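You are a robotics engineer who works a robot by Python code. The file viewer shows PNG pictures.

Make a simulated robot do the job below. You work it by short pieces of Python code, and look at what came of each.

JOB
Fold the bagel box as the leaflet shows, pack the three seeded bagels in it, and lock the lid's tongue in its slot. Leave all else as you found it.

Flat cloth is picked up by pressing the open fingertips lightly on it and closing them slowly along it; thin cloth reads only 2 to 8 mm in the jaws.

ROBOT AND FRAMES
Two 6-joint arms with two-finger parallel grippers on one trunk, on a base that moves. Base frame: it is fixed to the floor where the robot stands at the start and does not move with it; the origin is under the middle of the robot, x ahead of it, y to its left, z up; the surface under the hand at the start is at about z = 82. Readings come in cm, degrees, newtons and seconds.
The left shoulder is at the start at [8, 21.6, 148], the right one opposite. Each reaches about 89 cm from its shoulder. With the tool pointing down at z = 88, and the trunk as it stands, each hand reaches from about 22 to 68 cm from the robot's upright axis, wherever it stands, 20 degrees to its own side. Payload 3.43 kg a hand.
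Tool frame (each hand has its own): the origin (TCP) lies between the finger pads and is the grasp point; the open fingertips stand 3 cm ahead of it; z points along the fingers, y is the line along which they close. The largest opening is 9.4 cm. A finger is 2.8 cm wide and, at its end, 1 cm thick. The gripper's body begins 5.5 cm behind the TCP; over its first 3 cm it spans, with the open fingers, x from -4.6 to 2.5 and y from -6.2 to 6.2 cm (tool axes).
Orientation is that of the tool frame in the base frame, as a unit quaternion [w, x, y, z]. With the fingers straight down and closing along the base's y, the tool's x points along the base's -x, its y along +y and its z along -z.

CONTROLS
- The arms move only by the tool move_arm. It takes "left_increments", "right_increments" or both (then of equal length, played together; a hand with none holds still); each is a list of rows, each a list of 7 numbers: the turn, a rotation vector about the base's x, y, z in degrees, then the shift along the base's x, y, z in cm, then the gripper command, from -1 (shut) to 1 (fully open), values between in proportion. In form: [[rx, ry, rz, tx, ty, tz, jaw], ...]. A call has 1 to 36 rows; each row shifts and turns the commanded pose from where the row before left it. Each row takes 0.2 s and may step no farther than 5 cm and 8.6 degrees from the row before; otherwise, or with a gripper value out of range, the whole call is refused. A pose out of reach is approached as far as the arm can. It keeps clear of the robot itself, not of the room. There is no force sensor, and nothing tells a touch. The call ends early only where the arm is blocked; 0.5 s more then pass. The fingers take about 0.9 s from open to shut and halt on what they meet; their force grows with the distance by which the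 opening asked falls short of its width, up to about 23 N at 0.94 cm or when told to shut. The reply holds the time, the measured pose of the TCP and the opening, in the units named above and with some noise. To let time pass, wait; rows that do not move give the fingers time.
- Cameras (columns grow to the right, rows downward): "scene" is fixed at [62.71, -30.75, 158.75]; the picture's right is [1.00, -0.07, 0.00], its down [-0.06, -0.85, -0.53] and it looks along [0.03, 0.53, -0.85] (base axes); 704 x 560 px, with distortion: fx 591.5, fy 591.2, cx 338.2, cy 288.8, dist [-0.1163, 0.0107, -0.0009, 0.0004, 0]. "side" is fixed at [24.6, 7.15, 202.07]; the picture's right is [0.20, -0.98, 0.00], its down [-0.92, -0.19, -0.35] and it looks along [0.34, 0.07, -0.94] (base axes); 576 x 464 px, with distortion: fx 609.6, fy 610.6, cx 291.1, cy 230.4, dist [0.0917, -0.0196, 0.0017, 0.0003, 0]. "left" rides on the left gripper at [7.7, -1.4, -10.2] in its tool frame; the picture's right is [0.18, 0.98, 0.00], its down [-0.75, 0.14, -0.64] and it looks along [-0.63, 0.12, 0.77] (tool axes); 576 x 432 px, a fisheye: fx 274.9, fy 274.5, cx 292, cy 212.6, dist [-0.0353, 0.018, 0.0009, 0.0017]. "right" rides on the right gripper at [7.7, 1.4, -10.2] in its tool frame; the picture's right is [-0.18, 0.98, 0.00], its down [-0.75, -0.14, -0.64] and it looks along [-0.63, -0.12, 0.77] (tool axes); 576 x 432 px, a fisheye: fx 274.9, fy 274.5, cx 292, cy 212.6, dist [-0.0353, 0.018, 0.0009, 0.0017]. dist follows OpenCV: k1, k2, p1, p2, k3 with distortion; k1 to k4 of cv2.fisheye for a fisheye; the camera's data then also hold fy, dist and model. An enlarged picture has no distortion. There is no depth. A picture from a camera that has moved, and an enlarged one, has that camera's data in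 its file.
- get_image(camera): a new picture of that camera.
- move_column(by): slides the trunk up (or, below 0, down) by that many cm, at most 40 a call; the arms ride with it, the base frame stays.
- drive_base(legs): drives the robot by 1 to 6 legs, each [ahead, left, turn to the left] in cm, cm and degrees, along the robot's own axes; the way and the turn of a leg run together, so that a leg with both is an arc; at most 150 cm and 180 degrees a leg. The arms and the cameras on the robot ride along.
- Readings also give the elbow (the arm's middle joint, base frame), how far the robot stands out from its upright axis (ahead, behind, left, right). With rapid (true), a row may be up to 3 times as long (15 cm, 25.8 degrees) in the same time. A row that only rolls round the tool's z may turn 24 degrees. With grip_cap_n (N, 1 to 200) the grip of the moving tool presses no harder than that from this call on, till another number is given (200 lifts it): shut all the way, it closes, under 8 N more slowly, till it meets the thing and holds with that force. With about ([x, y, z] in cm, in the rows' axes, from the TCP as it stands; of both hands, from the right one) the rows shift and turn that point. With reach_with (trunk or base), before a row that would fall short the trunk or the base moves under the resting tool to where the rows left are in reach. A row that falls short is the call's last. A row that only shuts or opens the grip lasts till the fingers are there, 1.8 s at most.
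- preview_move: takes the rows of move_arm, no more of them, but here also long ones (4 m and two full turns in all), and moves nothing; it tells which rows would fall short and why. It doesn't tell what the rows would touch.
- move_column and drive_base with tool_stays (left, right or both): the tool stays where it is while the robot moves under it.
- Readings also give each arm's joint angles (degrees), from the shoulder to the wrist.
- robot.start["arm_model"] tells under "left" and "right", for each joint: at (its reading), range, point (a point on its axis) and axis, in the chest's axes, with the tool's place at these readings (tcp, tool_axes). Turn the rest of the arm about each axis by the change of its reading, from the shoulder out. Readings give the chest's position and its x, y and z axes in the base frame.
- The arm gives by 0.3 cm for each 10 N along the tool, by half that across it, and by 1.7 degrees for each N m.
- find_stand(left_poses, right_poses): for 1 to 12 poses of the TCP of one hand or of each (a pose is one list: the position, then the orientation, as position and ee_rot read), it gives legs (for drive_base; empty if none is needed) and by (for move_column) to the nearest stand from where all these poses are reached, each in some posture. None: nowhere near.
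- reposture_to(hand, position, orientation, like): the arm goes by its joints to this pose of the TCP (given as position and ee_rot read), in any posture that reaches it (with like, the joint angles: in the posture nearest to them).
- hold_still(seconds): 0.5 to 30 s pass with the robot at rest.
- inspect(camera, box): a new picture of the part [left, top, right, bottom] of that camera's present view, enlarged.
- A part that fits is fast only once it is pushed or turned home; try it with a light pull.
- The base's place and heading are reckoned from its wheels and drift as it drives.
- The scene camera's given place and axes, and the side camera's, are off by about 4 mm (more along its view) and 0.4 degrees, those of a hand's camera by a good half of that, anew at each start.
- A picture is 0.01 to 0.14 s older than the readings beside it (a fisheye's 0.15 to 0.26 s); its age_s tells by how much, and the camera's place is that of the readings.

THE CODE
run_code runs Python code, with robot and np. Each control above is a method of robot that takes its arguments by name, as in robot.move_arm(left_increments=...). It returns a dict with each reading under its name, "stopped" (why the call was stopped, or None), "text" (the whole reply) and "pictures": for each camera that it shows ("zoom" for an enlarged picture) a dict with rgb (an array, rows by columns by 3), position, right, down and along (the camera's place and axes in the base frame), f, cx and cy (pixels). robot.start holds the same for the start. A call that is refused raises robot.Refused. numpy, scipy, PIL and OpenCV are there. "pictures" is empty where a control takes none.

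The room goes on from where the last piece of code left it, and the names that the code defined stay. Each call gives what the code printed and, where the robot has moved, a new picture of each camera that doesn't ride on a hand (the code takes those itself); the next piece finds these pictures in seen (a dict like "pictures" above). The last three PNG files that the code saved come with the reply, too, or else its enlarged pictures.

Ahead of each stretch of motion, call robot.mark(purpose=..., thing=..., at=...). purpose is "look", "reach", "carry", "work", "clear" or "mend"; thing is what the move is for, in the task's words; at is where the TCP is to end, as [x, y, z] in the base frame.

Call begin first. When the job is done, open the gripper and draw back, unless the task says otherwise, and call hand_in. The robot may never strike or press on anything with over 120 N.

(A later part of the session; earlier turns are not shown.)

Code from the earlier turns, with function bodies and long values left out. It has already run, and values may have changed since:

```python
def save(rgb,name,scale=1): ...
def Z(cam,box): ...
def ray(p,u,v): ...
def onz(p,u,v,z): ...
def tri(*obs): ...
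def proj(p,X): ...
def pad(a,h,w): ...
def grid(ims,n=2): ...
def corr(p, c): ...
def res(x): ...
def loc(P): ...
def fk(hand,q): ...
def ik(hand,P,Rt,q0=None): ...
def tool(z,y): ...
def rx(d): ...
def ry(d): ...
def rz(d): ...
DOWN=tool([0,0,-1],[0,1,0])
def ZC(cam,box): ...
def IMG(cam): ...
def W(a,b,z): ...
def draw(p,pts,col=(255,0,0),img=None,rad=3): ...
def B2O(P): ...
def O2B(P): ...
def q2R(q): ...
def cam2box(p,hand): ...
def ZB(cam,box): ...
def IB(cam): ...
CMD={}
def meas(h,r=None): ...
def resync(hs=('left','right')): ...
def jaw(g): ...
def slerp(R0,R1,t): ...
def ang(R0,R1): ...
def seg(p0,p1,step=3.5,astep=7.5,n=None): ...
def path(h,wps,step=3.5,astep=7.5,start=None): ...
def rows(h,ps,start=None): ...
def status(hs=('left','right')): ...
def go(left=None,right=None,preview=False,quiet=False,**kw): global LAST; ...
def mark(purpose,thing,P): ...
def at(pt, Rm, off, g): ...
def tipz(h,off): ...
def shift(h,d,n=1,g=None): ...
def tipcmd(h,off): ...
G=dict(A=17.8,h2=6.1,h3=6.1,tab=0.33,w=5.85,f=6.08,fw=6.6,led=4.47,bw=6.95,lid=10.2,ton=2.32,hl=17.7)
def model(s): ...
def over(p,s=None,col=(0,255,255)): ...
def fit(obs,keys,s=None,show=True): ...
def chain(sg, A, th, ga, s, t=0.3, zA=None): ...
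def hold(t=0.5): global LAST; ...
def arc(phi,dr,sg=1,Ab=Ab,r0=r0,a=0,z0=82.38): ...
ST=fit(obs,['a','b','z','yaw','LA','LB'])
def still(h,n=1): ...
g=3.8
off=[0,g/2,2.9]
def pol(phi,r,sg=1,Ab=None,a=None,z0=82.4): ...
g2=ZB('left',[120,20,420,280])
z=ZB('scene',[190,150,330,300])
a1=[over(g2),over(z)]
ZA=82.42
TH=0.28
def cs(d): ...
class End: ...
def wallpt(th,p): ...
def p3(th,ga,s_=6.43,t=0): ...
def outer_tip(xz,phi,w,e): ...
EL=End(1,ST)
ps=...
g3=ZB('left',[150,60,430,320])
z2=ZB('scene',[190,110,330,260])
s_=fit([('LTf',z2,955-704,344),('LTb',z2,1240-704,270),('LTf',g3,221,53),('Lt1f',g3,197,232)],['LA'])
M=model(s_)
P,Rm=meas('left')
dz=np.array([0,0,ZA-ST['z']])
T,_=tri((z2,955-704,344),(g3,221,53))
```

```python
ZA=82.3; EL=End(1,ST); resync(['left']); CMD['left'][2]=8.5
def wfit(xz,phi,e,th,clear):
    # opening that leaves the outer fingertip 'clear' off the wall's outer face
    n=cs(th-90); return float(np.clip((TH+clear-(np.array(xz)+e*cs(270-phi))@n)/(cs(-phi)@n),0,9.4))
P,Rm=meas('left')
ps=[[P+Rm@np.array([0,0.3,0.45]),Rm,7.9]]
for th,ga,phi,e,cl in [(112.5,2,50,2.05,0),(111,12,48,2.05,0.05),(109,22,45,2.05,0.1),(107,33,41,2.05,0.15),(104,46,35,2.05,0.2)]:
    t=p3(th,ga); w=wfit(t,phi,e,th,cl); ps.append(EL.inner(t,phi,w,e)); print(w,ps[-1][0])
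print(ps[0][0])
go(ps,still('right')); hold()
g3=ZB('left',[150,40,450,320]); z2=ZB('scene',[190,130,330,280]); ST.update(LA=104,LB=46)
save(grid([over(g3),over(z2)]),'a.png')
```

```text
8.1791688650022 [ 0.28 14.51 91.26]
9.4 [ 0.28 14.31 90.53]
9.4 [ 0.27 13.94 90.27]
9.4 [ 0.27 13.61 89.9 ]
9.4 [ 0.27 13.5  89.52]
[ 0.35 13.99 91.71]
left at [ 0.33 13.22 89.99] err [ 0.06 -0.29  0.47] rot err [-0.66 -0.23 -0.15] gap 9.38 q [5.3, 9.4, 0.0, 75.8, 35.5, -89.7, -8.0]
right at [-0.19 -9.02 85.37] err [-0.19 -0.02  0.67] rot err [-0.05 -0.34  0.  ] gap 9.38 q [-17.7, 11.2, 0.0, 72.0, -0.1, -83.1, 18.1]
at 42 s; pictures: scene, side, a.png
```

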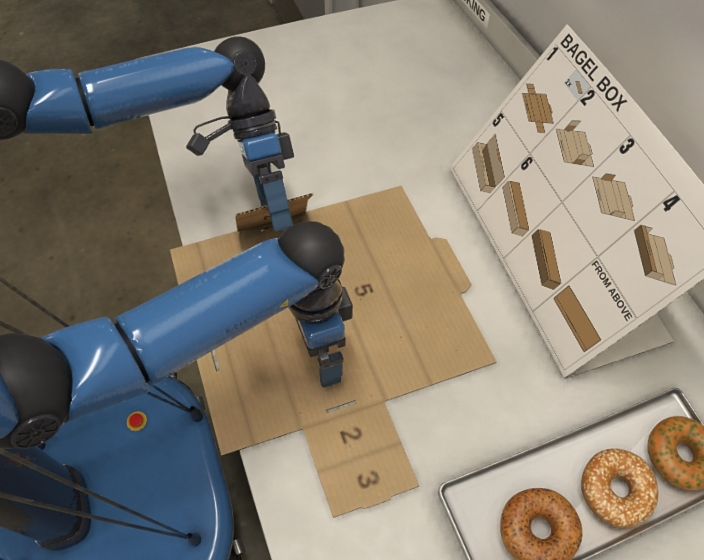

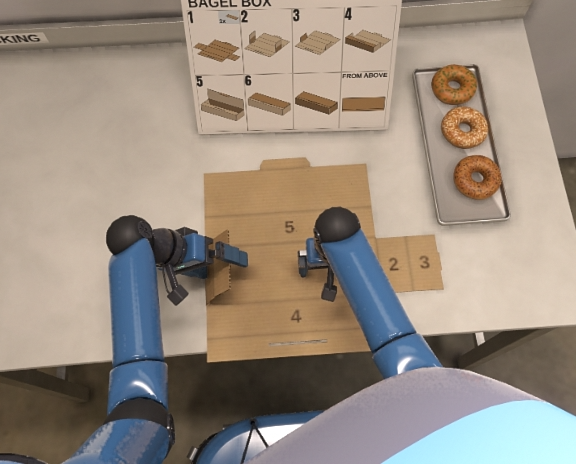

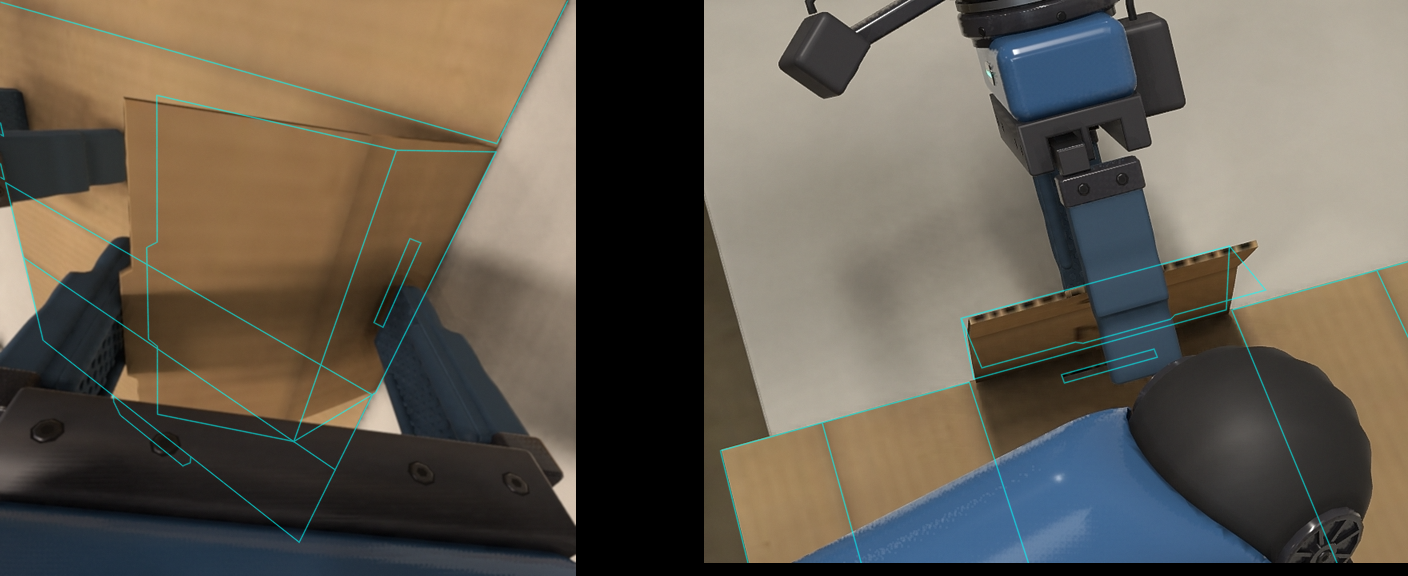

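```python
status()
s_=fit([('LTf',z2,970-704,324),('LTb',z2,1257-704,245),('LTf',g3,124,97),('LBf',z2,975-704,348),('LBb',z2,1238-704,273),('LBf',g3,372,135)],['LA','LB'])
M=model(s_); P,Rm=meas('left')
for n in ('Lt1f','Lt1b','LBf','LAf'): print(n,M[n],'tool',Rm.T@(M[n]-P))
k1=ZB('left',[150,130,280,260]); k2=ZB('side',[180,210,270,320]); k3=ZB('left',[310,130,440,260])
save(grid([over(g3,s_),over(z2,s_),k1['rgb'],over(k2,s_),k3['rgb']],3),'a.png',0.8)
```

```text
left at [ 0.33 13.24 90.  ] err [ 0.06 -0.26  0.48] rot err [-0.77 -0.21 -0.15] gap 9.38 q [5.4, 9.4, 0.0, 75.7, 35.7, -89.7, -8.1]
right at [-0.19 -9.02 85.37] err [-0.19 -0.02  0.67] rot err [-0.03 -0.23  0.  ] gap 9.38 q [-17.7, 11.1, 0.0, 72.1, -0.1, -83.1, 18.1]
{'LA': 115.93, 'LB': 6.04} res [0.03 0.04 0.1  0.25 0.03 0.28]
Lt1f [-1.56 10.1  93.21] tool [ 1.85 -4.45 -0.76]
Lt1b [ 2.04 10.06 93.21] tool [-1.75 -4.44 -0.75]
LBf [-5.58 13.54 87.76] tool [5.93 1.48 1.67]
LAf [-5.56 16.2  82.27] tool [5.95 6.85 4.56]
at 42 s; pictures: a.png
```

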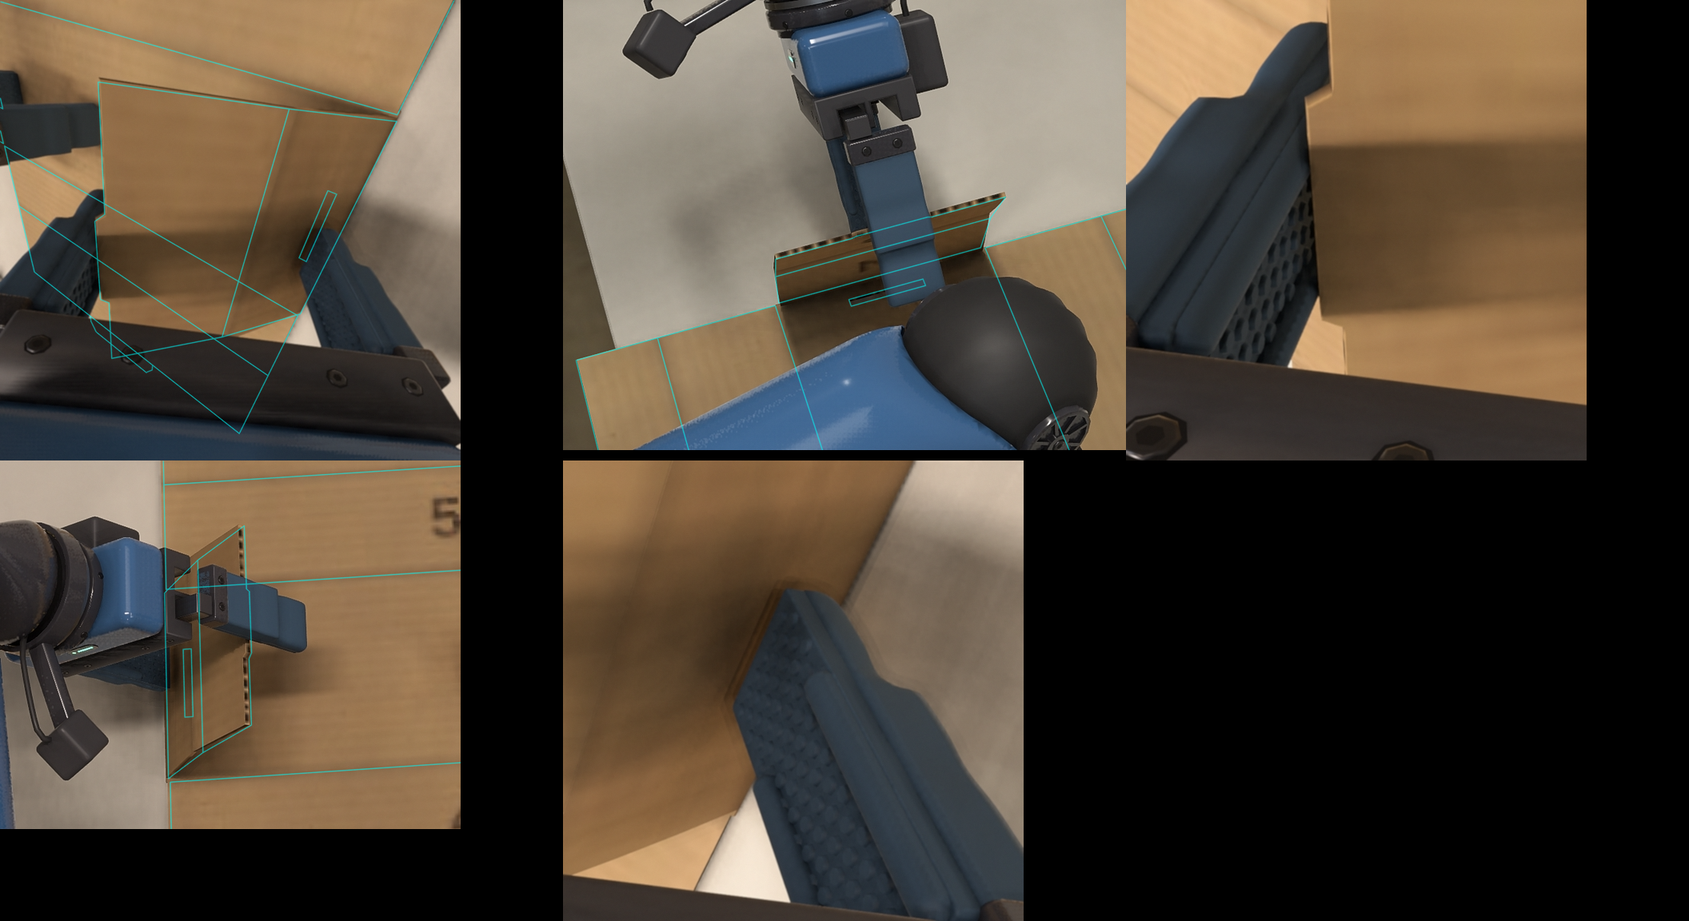

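```python
from scipy.optimize import brentq
ZA=82.27; EL=End(1,ST)
def clear(t,phi,w,e,th): return outer_tip(t,phi,w,e)@cs(th-90)-TH
ps=[]
for th,ga,phi,c in [(115,3,37,0.35),(114,2,43,0.5),(113,2,50,0.5),(113,2,55,0.45)]:
    t=p3(th,ga)+c*cs(180-phi); e=brentq(lambda e:clear(t,phi,9.4,e,th),-3,8); ps.append(EL.inner(t,phi,9.4,e)); print(e,ps[-1][0])
mark('mend','left inner end panel',ps[-1][0])
go(ps,still('right')); hold()
g3=ZB('left',[150,60,430,320]); z2=ZB('scene',[190,110,330,260]); ST.update(LA=113,LB=2)
save(grid([over(g3),over(z2)]),'a.png')
```

```text
4.113718043909451 [ 0.27 13.36 89.97]
3.2298616010622316 [ 0.27 13.77 90.59]
2.1935522072383806 [ 0.28 14.37 91.01]
1.3867087830142308 [ 0.28 14.81 91.16]
left at [ 0.52 14.82 91.21] err [0.24 0.01 0.05] rot err [-0.2   0.03  0.12] gap 9.41 q [14.0, 13.2, 0.0, 63.8, 52.8, -94.4, -19.1]
right at [-0.18 -9.02 85.37] err [-0.18 -0.02  0.67] rot err [-0.13 -0.1  -0.11] gap 9.38 q [-17.6, 11.0, 0.0, 72.3, 0.0, -83.3, 18.0]
at 44 s; pictures: scene, side, a.png
```

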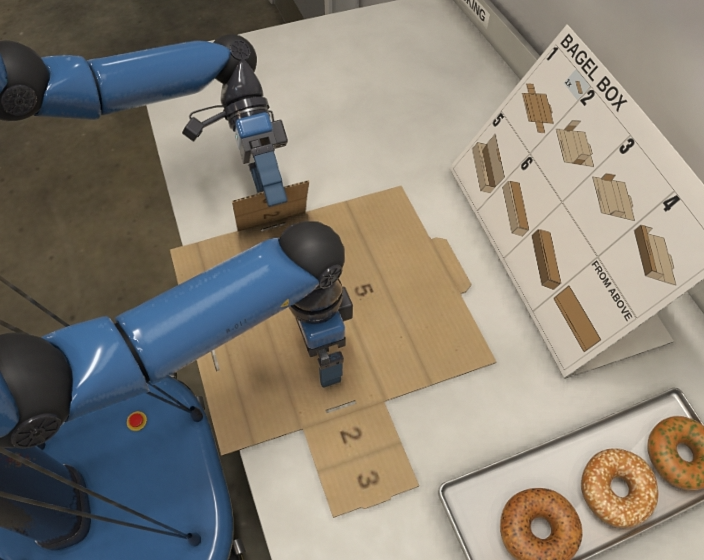

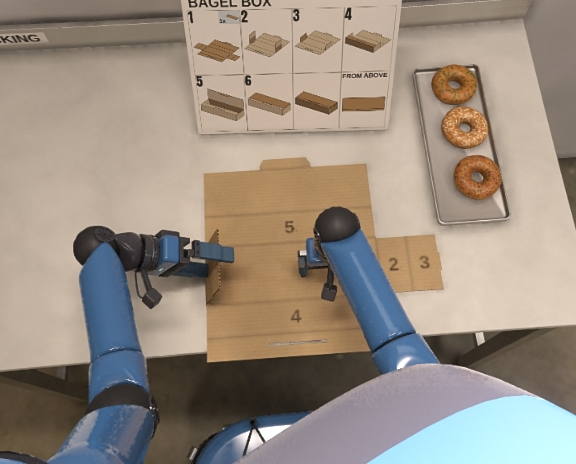

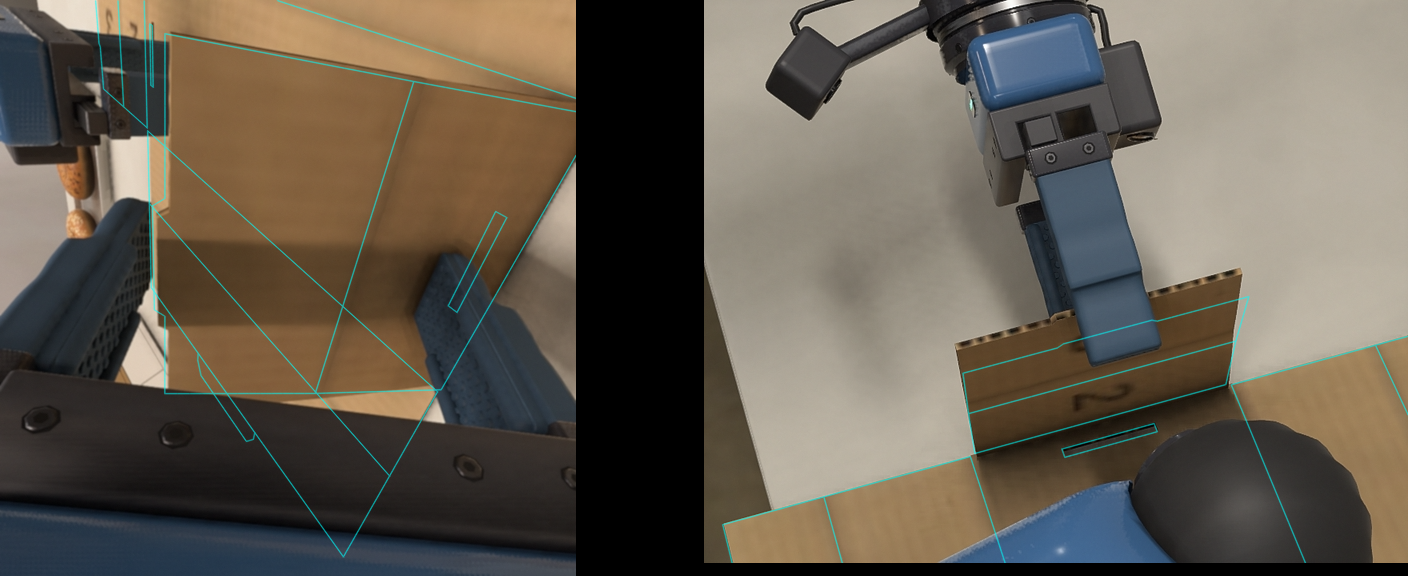

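```python
s_=fit([('LTf',z2,956-704,346),('LTb',z2,1242-704,272),('LTf',g3,168,33)],['LA'])
P,Rm=meas('left'); print(Rm.T@(model(s_)['Lt1f']-P))
TH=0.0
c=CMD['left']; ps=[[c[0]+c[1]@np.array([0,0,0.33]),c[1],9.4],[c[0]+c[1]@np.array([0,0.6,0.42]),c[1],9.4]]
for th,ga,cl in [(109,13,0.05),(106,22,0.1),(103,30,0.1),(101,37,0.1)]:
    t=p3(th,ga); e=1.35; phi=brentq(lambda ph:clear(t,ph,9.4,e,th)-cl,0,80); ps.append(EL.inner(t,phi,9.4,e)); print(phi,ps[-1][0],outer_tip(t,phi,9.4,e))
print(ps[0][0],ps[1][0])
mark('work','left inner end panel',ps[-1][0])
go(ps,still('right')); hold()
g3=ZB('left',[150,60,430,320]); z2=ZB('scene',[190,110,330,260]); ST.update(LA=101,LB=37)
save(grid([over(g3),over(z2)]),'a.png')
```

```text
{'LA': 108.0} res [0.08 0.07 0.16]
[ 2.04 -3.94  0.58]
53.760866920435724 [ 0.28 14.87 90.68] [-0.93  2.84]
50.50931953371135 [ 0.28 14.77 90.62] [-0.7   2.82]
48.3963072814581 [ 0.28 14.75 90.5 ] [-0.53  2.72]
46.11781649674149 [ 0.28 14.66 90.32] [-0.4   2.58]
[ 0.28 14.54 90.97] [ 0.28 14.81 90.42]
left at [ 0.39 14.53 90.79] err [ 0.11 -0.13  0.47] rot err [-0.99 -0.17 -0.45] gap 9.43 q [11.2, 11.6, 0.0, 69.4, 45.9, -92.8, -15.1]
right at [-0.19 -9.01 85.37] err [-0.19 -0.01  0.67] rot err [ 0.19 -0.26 -0.11] gap 9.38 q [-17.7, 11.2, 0.0, 72.0, -0.1, -83.0, 18.1]
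at 46 s; pictures: scene, side, a.png
```

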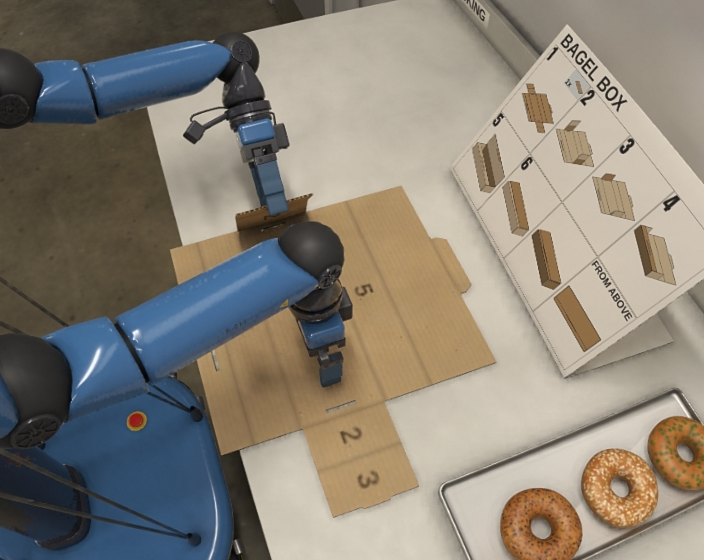

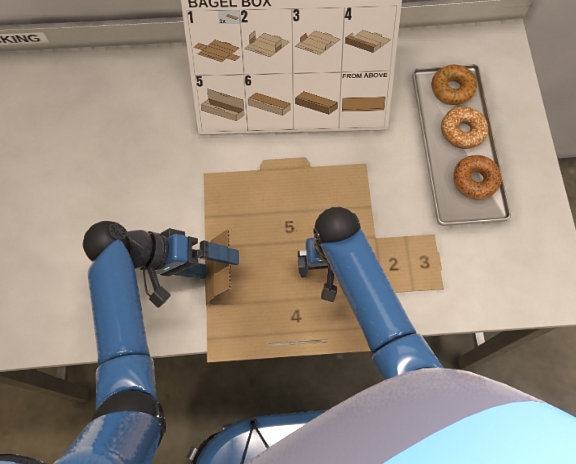

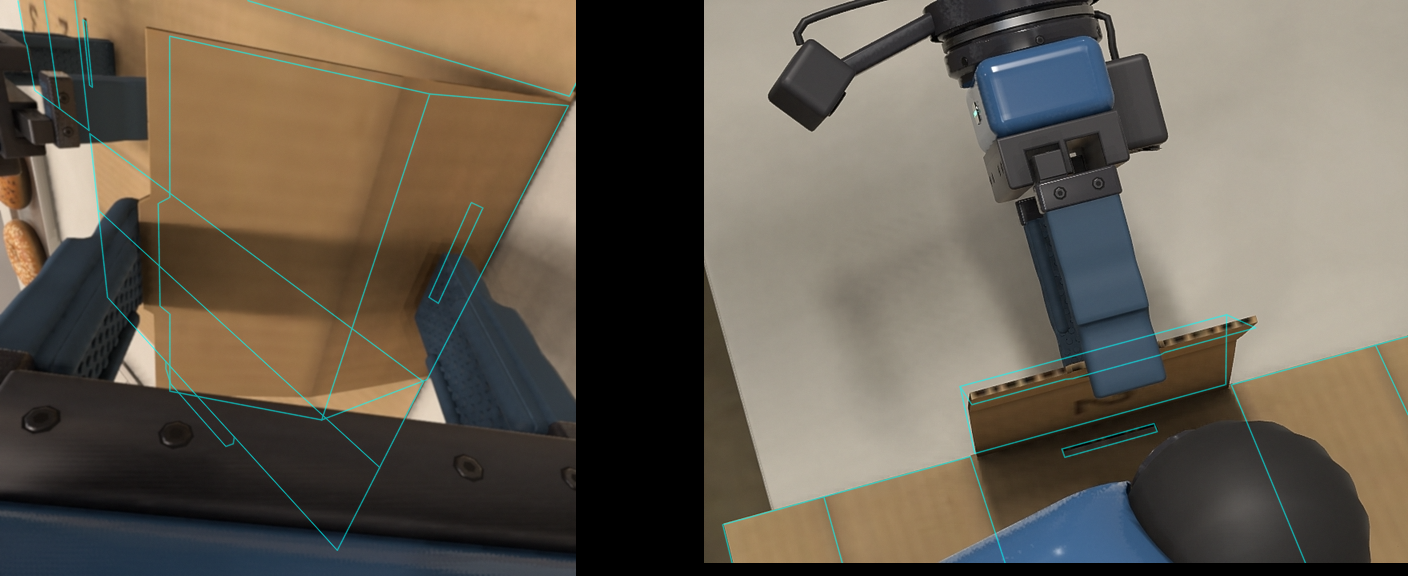

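```python
status(['left'])
s_=fit([('LTf',z2,970-704,400),('LTb',z2,1256-704,322),('LTf',g3,147,28),('LBf',z2,970-704,408),('LBb',z2,1237-704,338),('LBf',g3,403,78)],['LA','LB'])
M=model(s_); P,Rm=meas('left')
for n in ('Lt1f','Lt1b','LBf','LAf'): print(n,M[n],'tool',Rm.T@(M[n]-P))
k2=ZB('side',[180,210,270,320])
save(grid([over(g3,s_),over(z2,s_),over(k2,s_)],3),'a.png',0.8)
```

```text
left at [ 0.39 14.54 90.79] err [ 0.12 -0.12  0.47] rot err [-1.22  0.02 -0.38] gap 9.43 q [11.2, 11.6, 0.0, 69.3, 46.0, -92.8, -15.2]
{'LA': 111.61, 'LB': 15.08} res [0.03 0.02 0.09 0.14 0.12 0.08]
Lt1f [-1.56 10.08 93.1 ] tool [ 1.89 -4.74  1.74]
Lt1b [ 2.04 10.05 93.1 ] tool [-1.71 -4.72  1.72]
LBf [-5.58 13.96 87.94] tool [5.96 1.64 2.43]
LAf [-5.56 16.2  82.27] tool [5.98 7.33 4.62]
at 46 s; pictures: a.png
```

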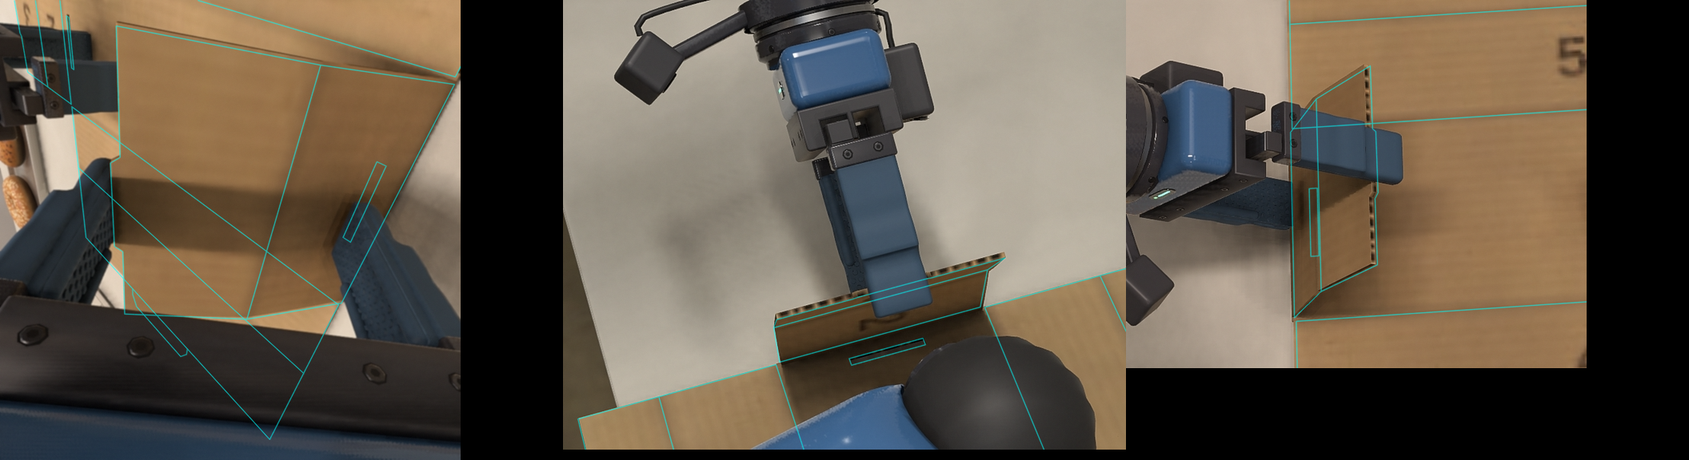

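```python
def nut(th,ga,e,cl,hmin=0.8):
    t=p3(th,ga); phi=brentq(lambda ph:clear(t,ph,9.4,e,th)-cl,-10,85) if clear(t,-10,9.4,e,th)>cl else -10
    w=9.4
    if outer_tip(t,phi,w,e)[1]<hmin:
        tgt=hmin*cs(th)/np.sin(np.radians(th))+cl*cs(th-90); d=tgt-t; w=np.sqrt(d@d-e*e); phi=-np.degrees(np.arctan2(d[1],d[0]))-np.degrees(np.arctan2(e,w))
    return t,phi,w
ps=[]
for th,ga in [(100,44),(99,52),(97,61),(96,70),(95,80),(94,90),(93,100),(92,110)]:
    t,phi,w=nut(th,ga,1.3,0.15); ps.append(EL.inner(t,phi,w,1.3)); print(round(phi,1),round(w,2),t,outer_tip(t,phi,w,1.3))
go(ps,still('right')); hold()
g3=ZB('left',[150,60,430,320]); z2=ZB('scene',[190,110,330,280]); k2=ZB('side',[180,210,270,320]); ST.update(LA=92,LB=110)
save(grid([over(g3),over(z2),over(k2)],3),'a.png',0.8)
```

```text
43.0 9.4 [-6.26  9.79] [-0.28  2.42]
39.8 9.4 [-6.58  9.14] [-0.19  2.13]
37.6 9.4 [-6.71  8.46] [-0.06  1.69]
35.4 9.4 [-6.88  7.62] [0.03 1.12]
31.5 9.03 [-6.94  6.64] [0.08 0.81]
26.0 8.35 [-6.84  5.64] [0.09 0.81]
20.1 7.6 [-6.58  4.65] [0.11 0.81]
13.8 6.8 [-6.17  3.69] [0.12 0.81]
left at [ 0.46 13.64 86.83] err [ 0.19 -0.05  0.03] rot err [-0.25  0.07  0.07] gap 6.84 q [-4.1, 8.7, 0.0, 77.2, 14.0, -85.2, 2.2]
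right at [-0.18 -9.02 85.37] err [-0.18 -0.02  0.67] rot err [-0.02 -0.11  0.  ] gap 9.38 q [-17.7, 11.0, 0.0, 72.3, -0.1, -83.2, 18.1]
at 48 s; pictures: scene, side, a.png
```

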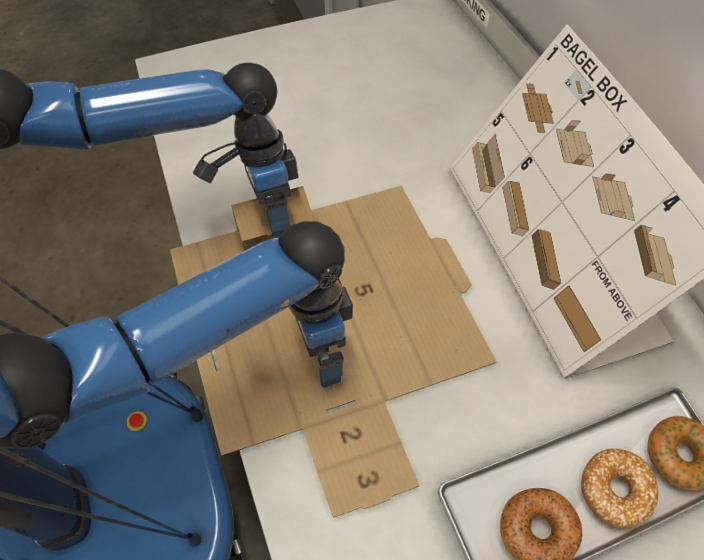

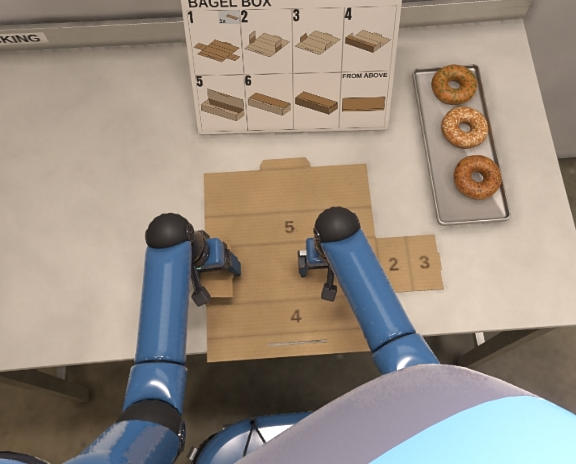

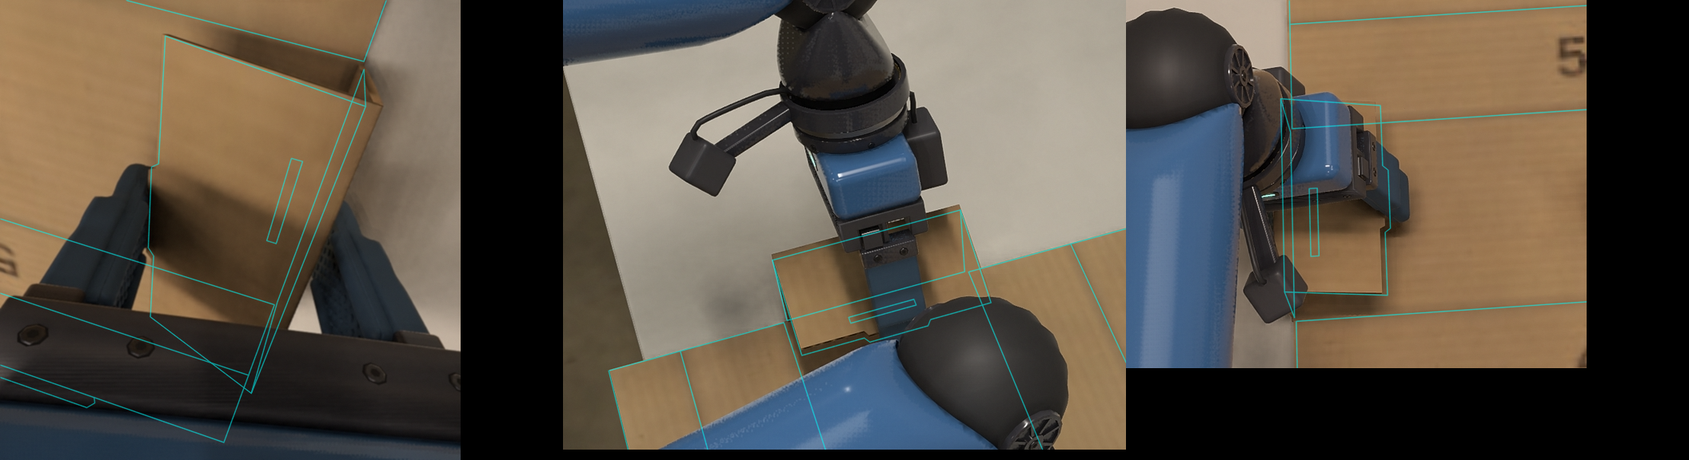

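```python
def pinchpose(E,xi,zi,phi,w): return E.inner([xi,zi],phi,w)
ps=[]
for xi,zi,phi,w in [(-6.0,1.65,8,6.25),(-5.3,0.85,3,5.5),(-4.6,0.5,1,4.8),(-3.8,0.45,1,4.0),(-3.1,0.55,3,3.3),(-2.5,0.8,6,2.75)]:
    ps.append(pinchpose(EL,xi,zi,phi,w)); print(outer_tip([xi,zi],phi,w,0))
go(ps,still('right')); hold()
g3=ZB('left',[210,70,380,240]); z2=ZB('scene',[210,150,320,260]); k2=ZB('side',[180,220,260,310]); ST.update(LA=89,LB=155)
save(grid([over(g3),g3['rgb'],over(z2),over(k2)],2),'a.png')
```

```text
[0.19 0.78]
[0.19 0.56]
[0.2  0.42]
[0.2  0.38]
[0.2  0.38]
[0.23 0.51]
left at [ 0.39 15.23 85.97] err [ 0.1  -0.1   0.06] rot err [-0.16 -0.19  0.11] gap 2.84 q [-5.5, 9.1, 0.0, 75.8, 6.2, -84.2, 4.1]
right at [-0.18 -9.   85.37] err [-0.18 -0.    0.67] rot err [-0.02 -0.11  0.  ] gap 9.38 q [-17.6, 11.0, 0.0, 72.3, 0.0, -83.2, 18.0]
at 50 s; pictures: scene, side, a.png
```

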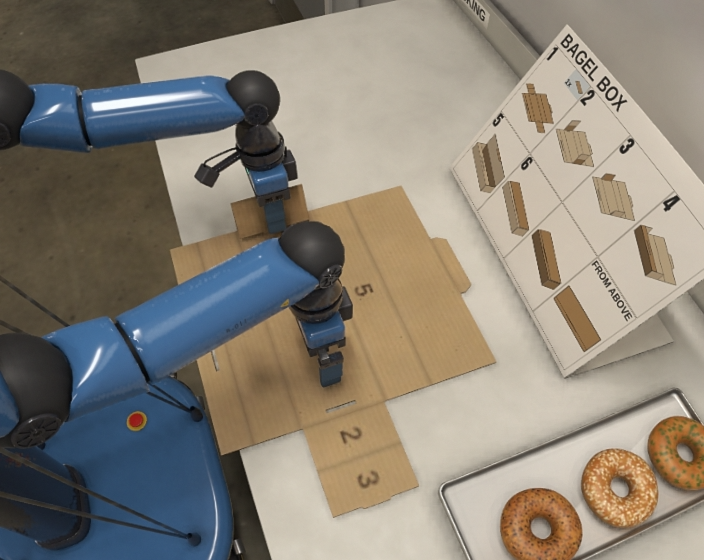

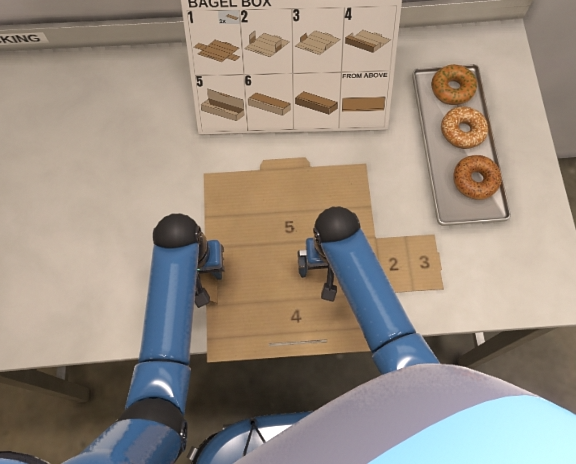

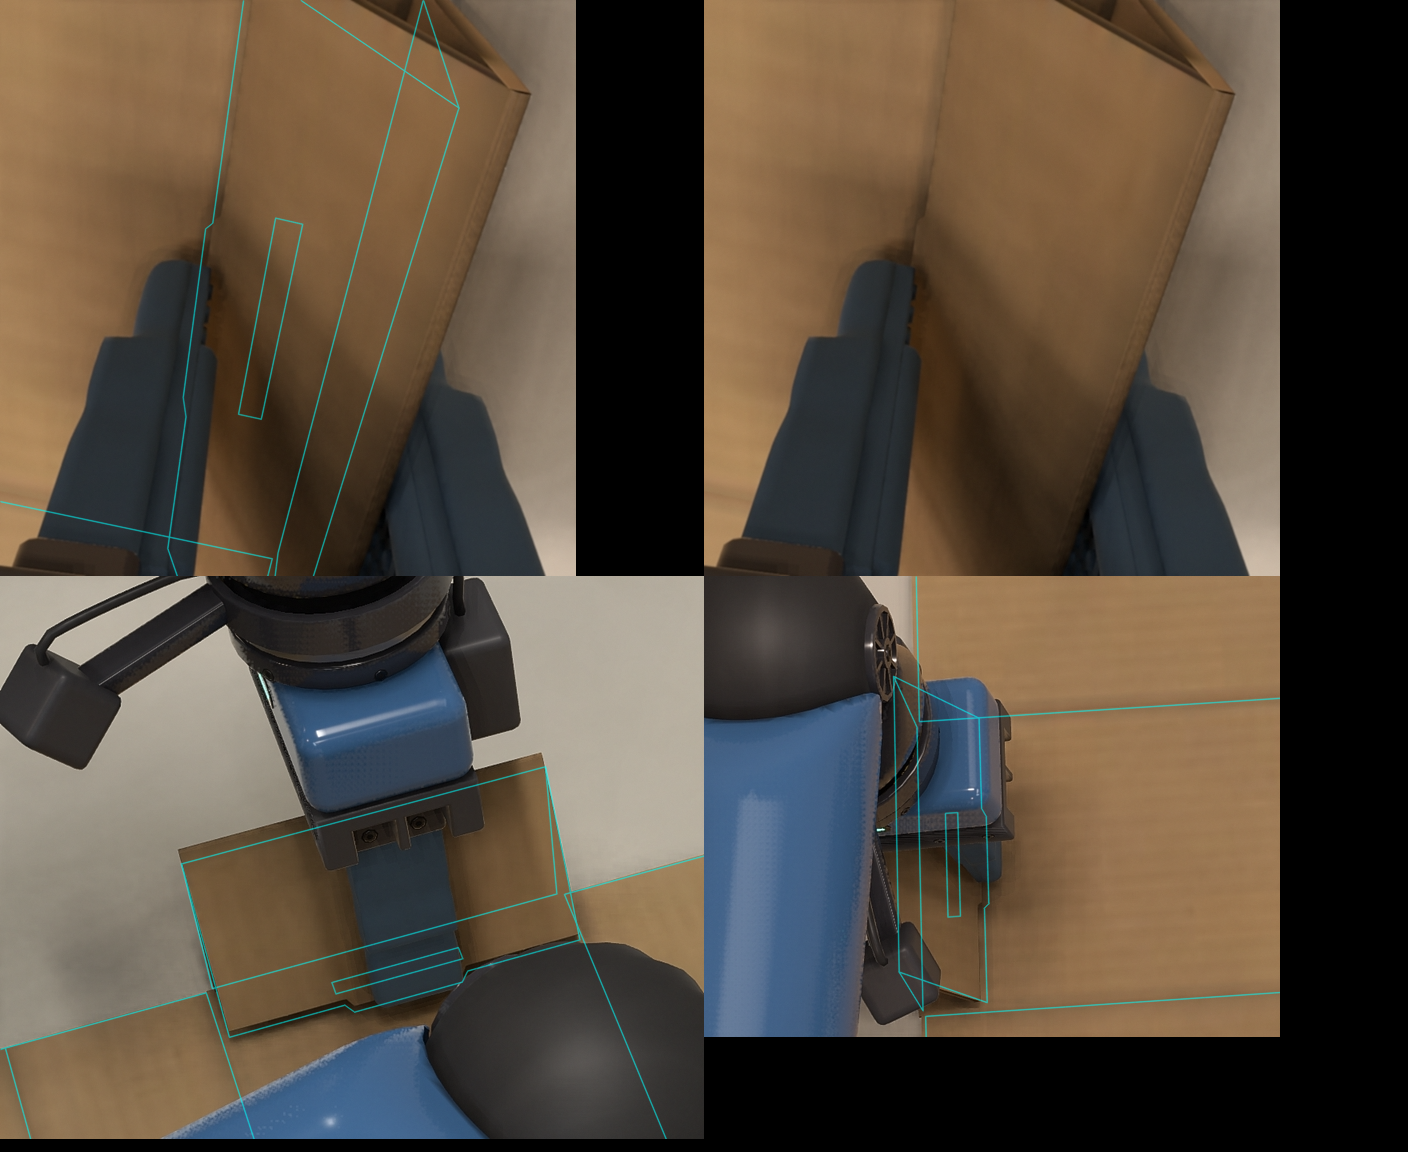

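```python
P,Rm=meas('left')
X,e=tri((g3,529,93),(z2,178,850-576)); print('apex f',X,e,Rm.T@(X-P), X-EL.A)
X,e=tri((g3,221,216),(z2,346,1000-576)); print('tab root f',X,e,Rm.T@(X-P), X-EL.A)
k1=ZB('left',[240,20,380,140]); k3=ZB('scene',[235,205,300,250]); k4=ZB('side',[195,262,235,310])
save(grid([k1['rgb'],k3['rgb'],k4['rgb']],3),'a.png',0.8)
```

```text
apex f [-5.63 16.93 88.22] [0.13, 0.13] [ 6.03  1.4  -2.44] [-5.93  0.78  5.95]
tab root f [-1.78 13.76 82.81] [0.11, 0.11] [ 2.17 -1.15  3.29] [-2.07 -2.39  0.54]
at 50 s; pictures: a.png
```

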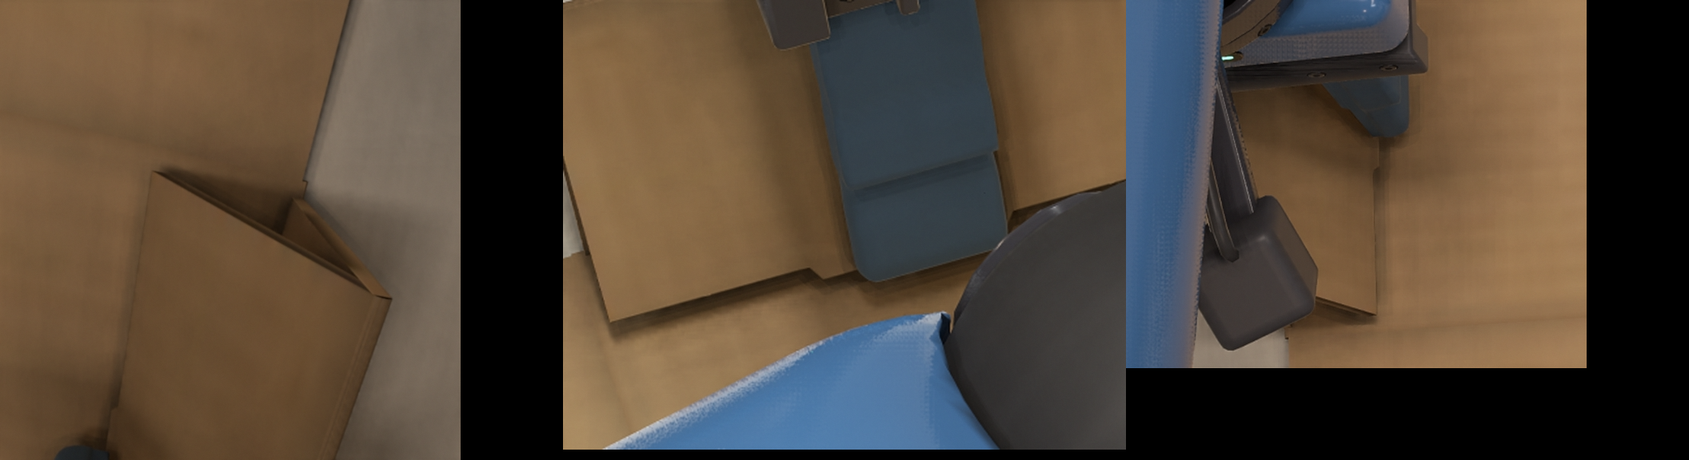

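```python
o,d=ray(g3,214,272); o=Rm.T@(o-P); d=Rm.T@d; print('nub',o+d*(3-o[2])/d[2])
resync(['left']); CMD['left'][2]=2.75
ps=[pinchpose(EL,-2.15,1.15,10,2.35),pinchpose(EL,-1.75,1.4,13,2.0)]
ps+=[pinchpose(EL,xi,zi,13,2.0) for xi,zi in [(-1.6,1.33),(-1.47,1.24),(-1.35,1.14),(-1.23,1.03),(-1.12,0.92),(-1.02,0.8),(-0.95,0.7)]]
go(ps,still('right')); hold()
k1=ZB('left',[240,20,390,170]); g3=ZB('left',[230,110,330,210]); k3=ZB('scene',[225,180,315,250]); k4=ZB('side',[185,255,235,315])
ST.update(LA=84,LB=168)
save(grid([k1['rgb'],g3['rgb'],over(k3),k4['rgb']],2),'a.png')
```

```text
nub [ 1.39 -1.16  3.  ]
left at [ 0.33 16.75 85.7 ] err [ 0.03 -0.1   0.03] rot err [-0.43  0.11  0.05] gap 2.12 q [0.2, 9.1, 0.0, 74.7, 13.4, -84.4, -2.4]
right at [-0.18 -9.   85.37] err [-0.18 -0.    0.67] rot err [-0.03 -0.23  0.  ] gap 9.38 q [-17.7, 11.1, 0.0, 72.2, -0.1, -83.2, 18.0]
at 52 s; pictures: scene, side, a.png
```

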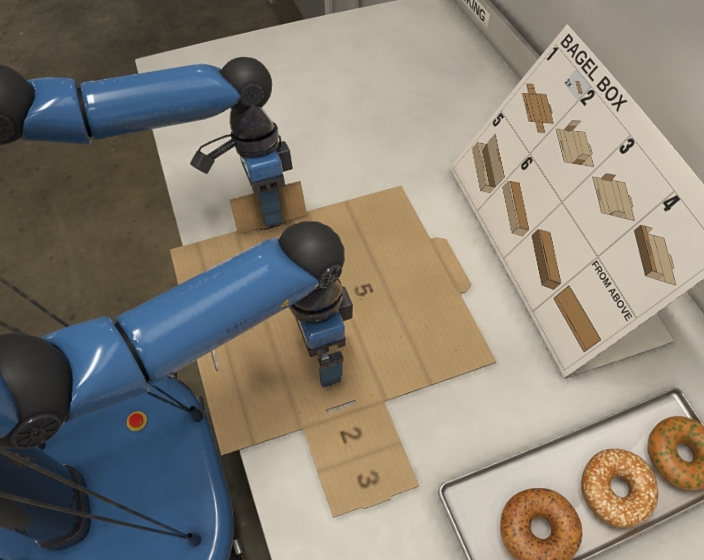

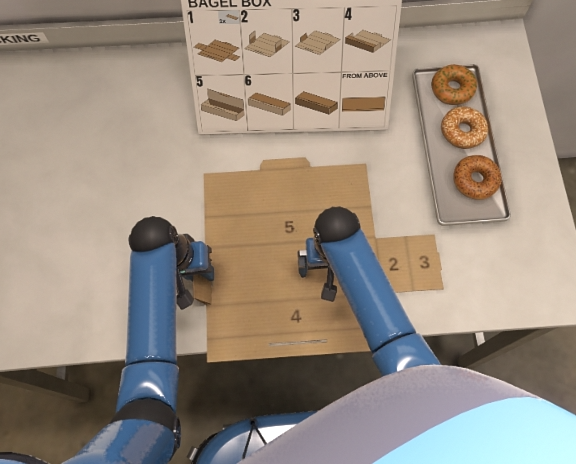

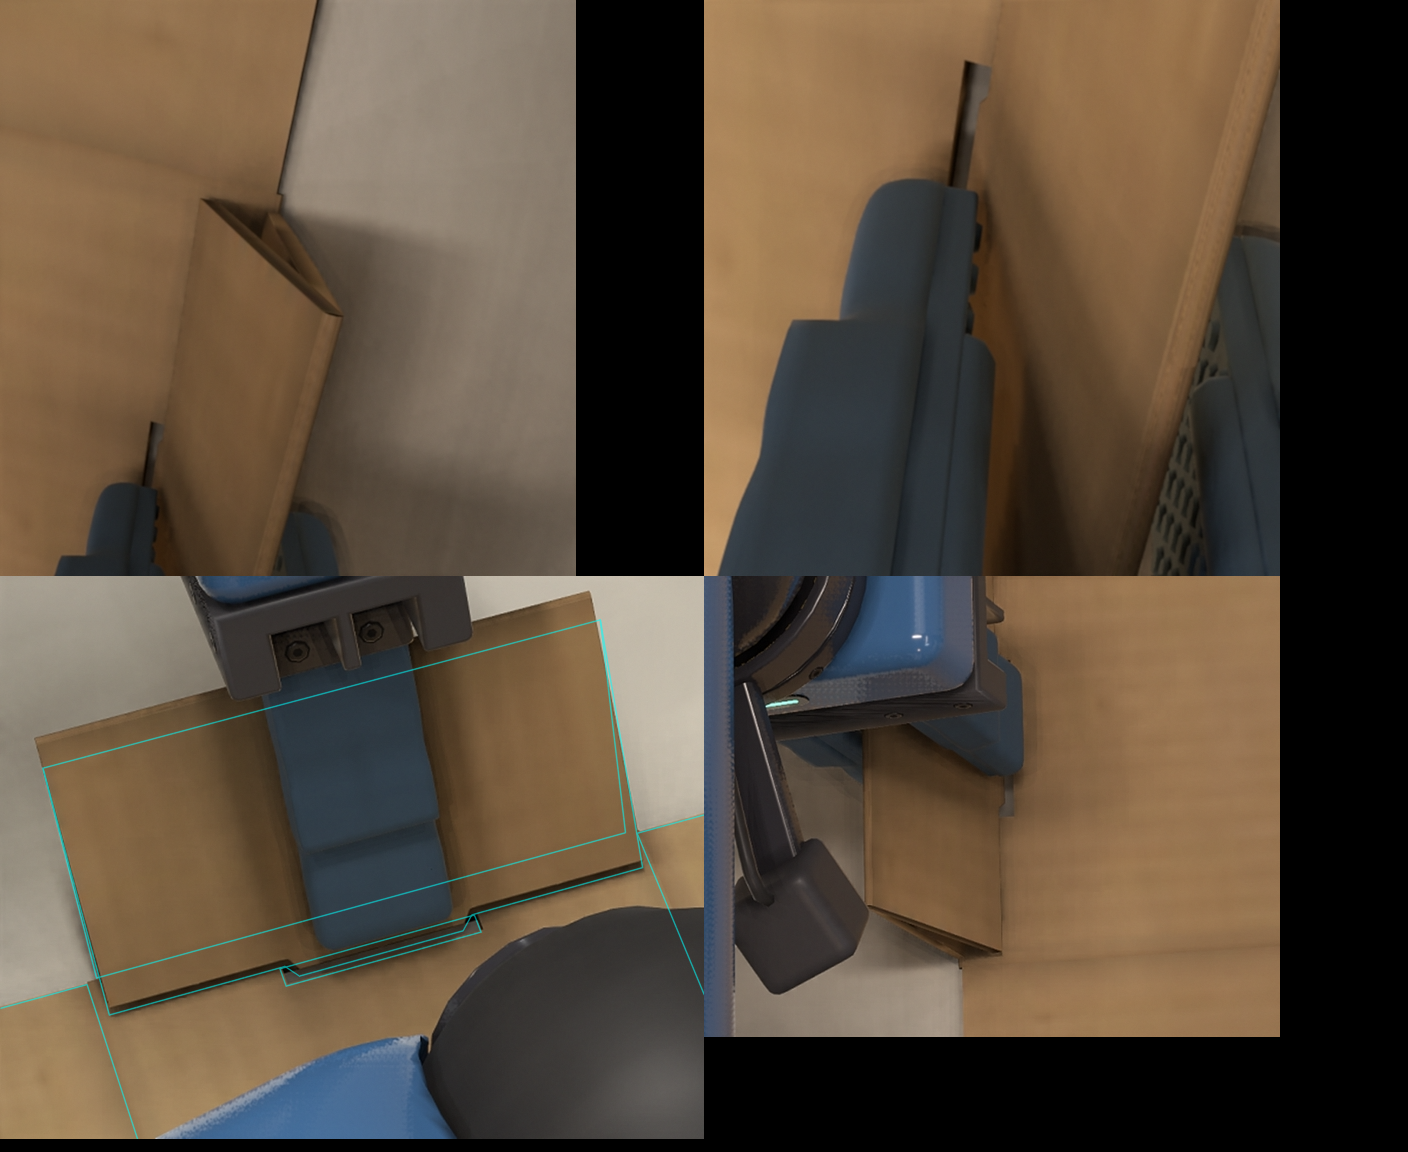

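```python
ps=[pinchpose(EL,xi,zi,ph,2.0) for xi,zi,ph in [(-1.03,0.62,10),(-1.09,0.55,7),(-1.13,0.5,4),(-1.17,0.46,1),(-1.2,0.44,-2)]]
go(ps,still('right')); hold()
k1=ZB('left',[240,20,390,170]); g3=ZB('left',[230,110,330,210]); k3=ZB('scene',[225,180,315,250]); k4=ZB('side',[185,255,235,315])
ST.update(LA=86,LB=168)
save(grid([k1['rgb'],g3['rgb'],over(k3),k4['rgb']],2),'a.png')
```

```text
left at [ 0.27 15.99 85.83] err [-0.02  0.14  0.09] rot err [-0.77 -0.28  0.06] gap 2.17 q [-8.5, 9.4, 0.0, 75.5, -1.4, -84.9, 7.8]
right at [-0.18 -8.99 85.37] err [-0.18  0.01  0.67] rot err [-0.02 -0.11  0.  ] gap 9.38 q [-17.6, 11.0, 0.0, 72.3, 0.0, -83.2, 18.0]
at 54 s; pictures: scene, side, a.png
```

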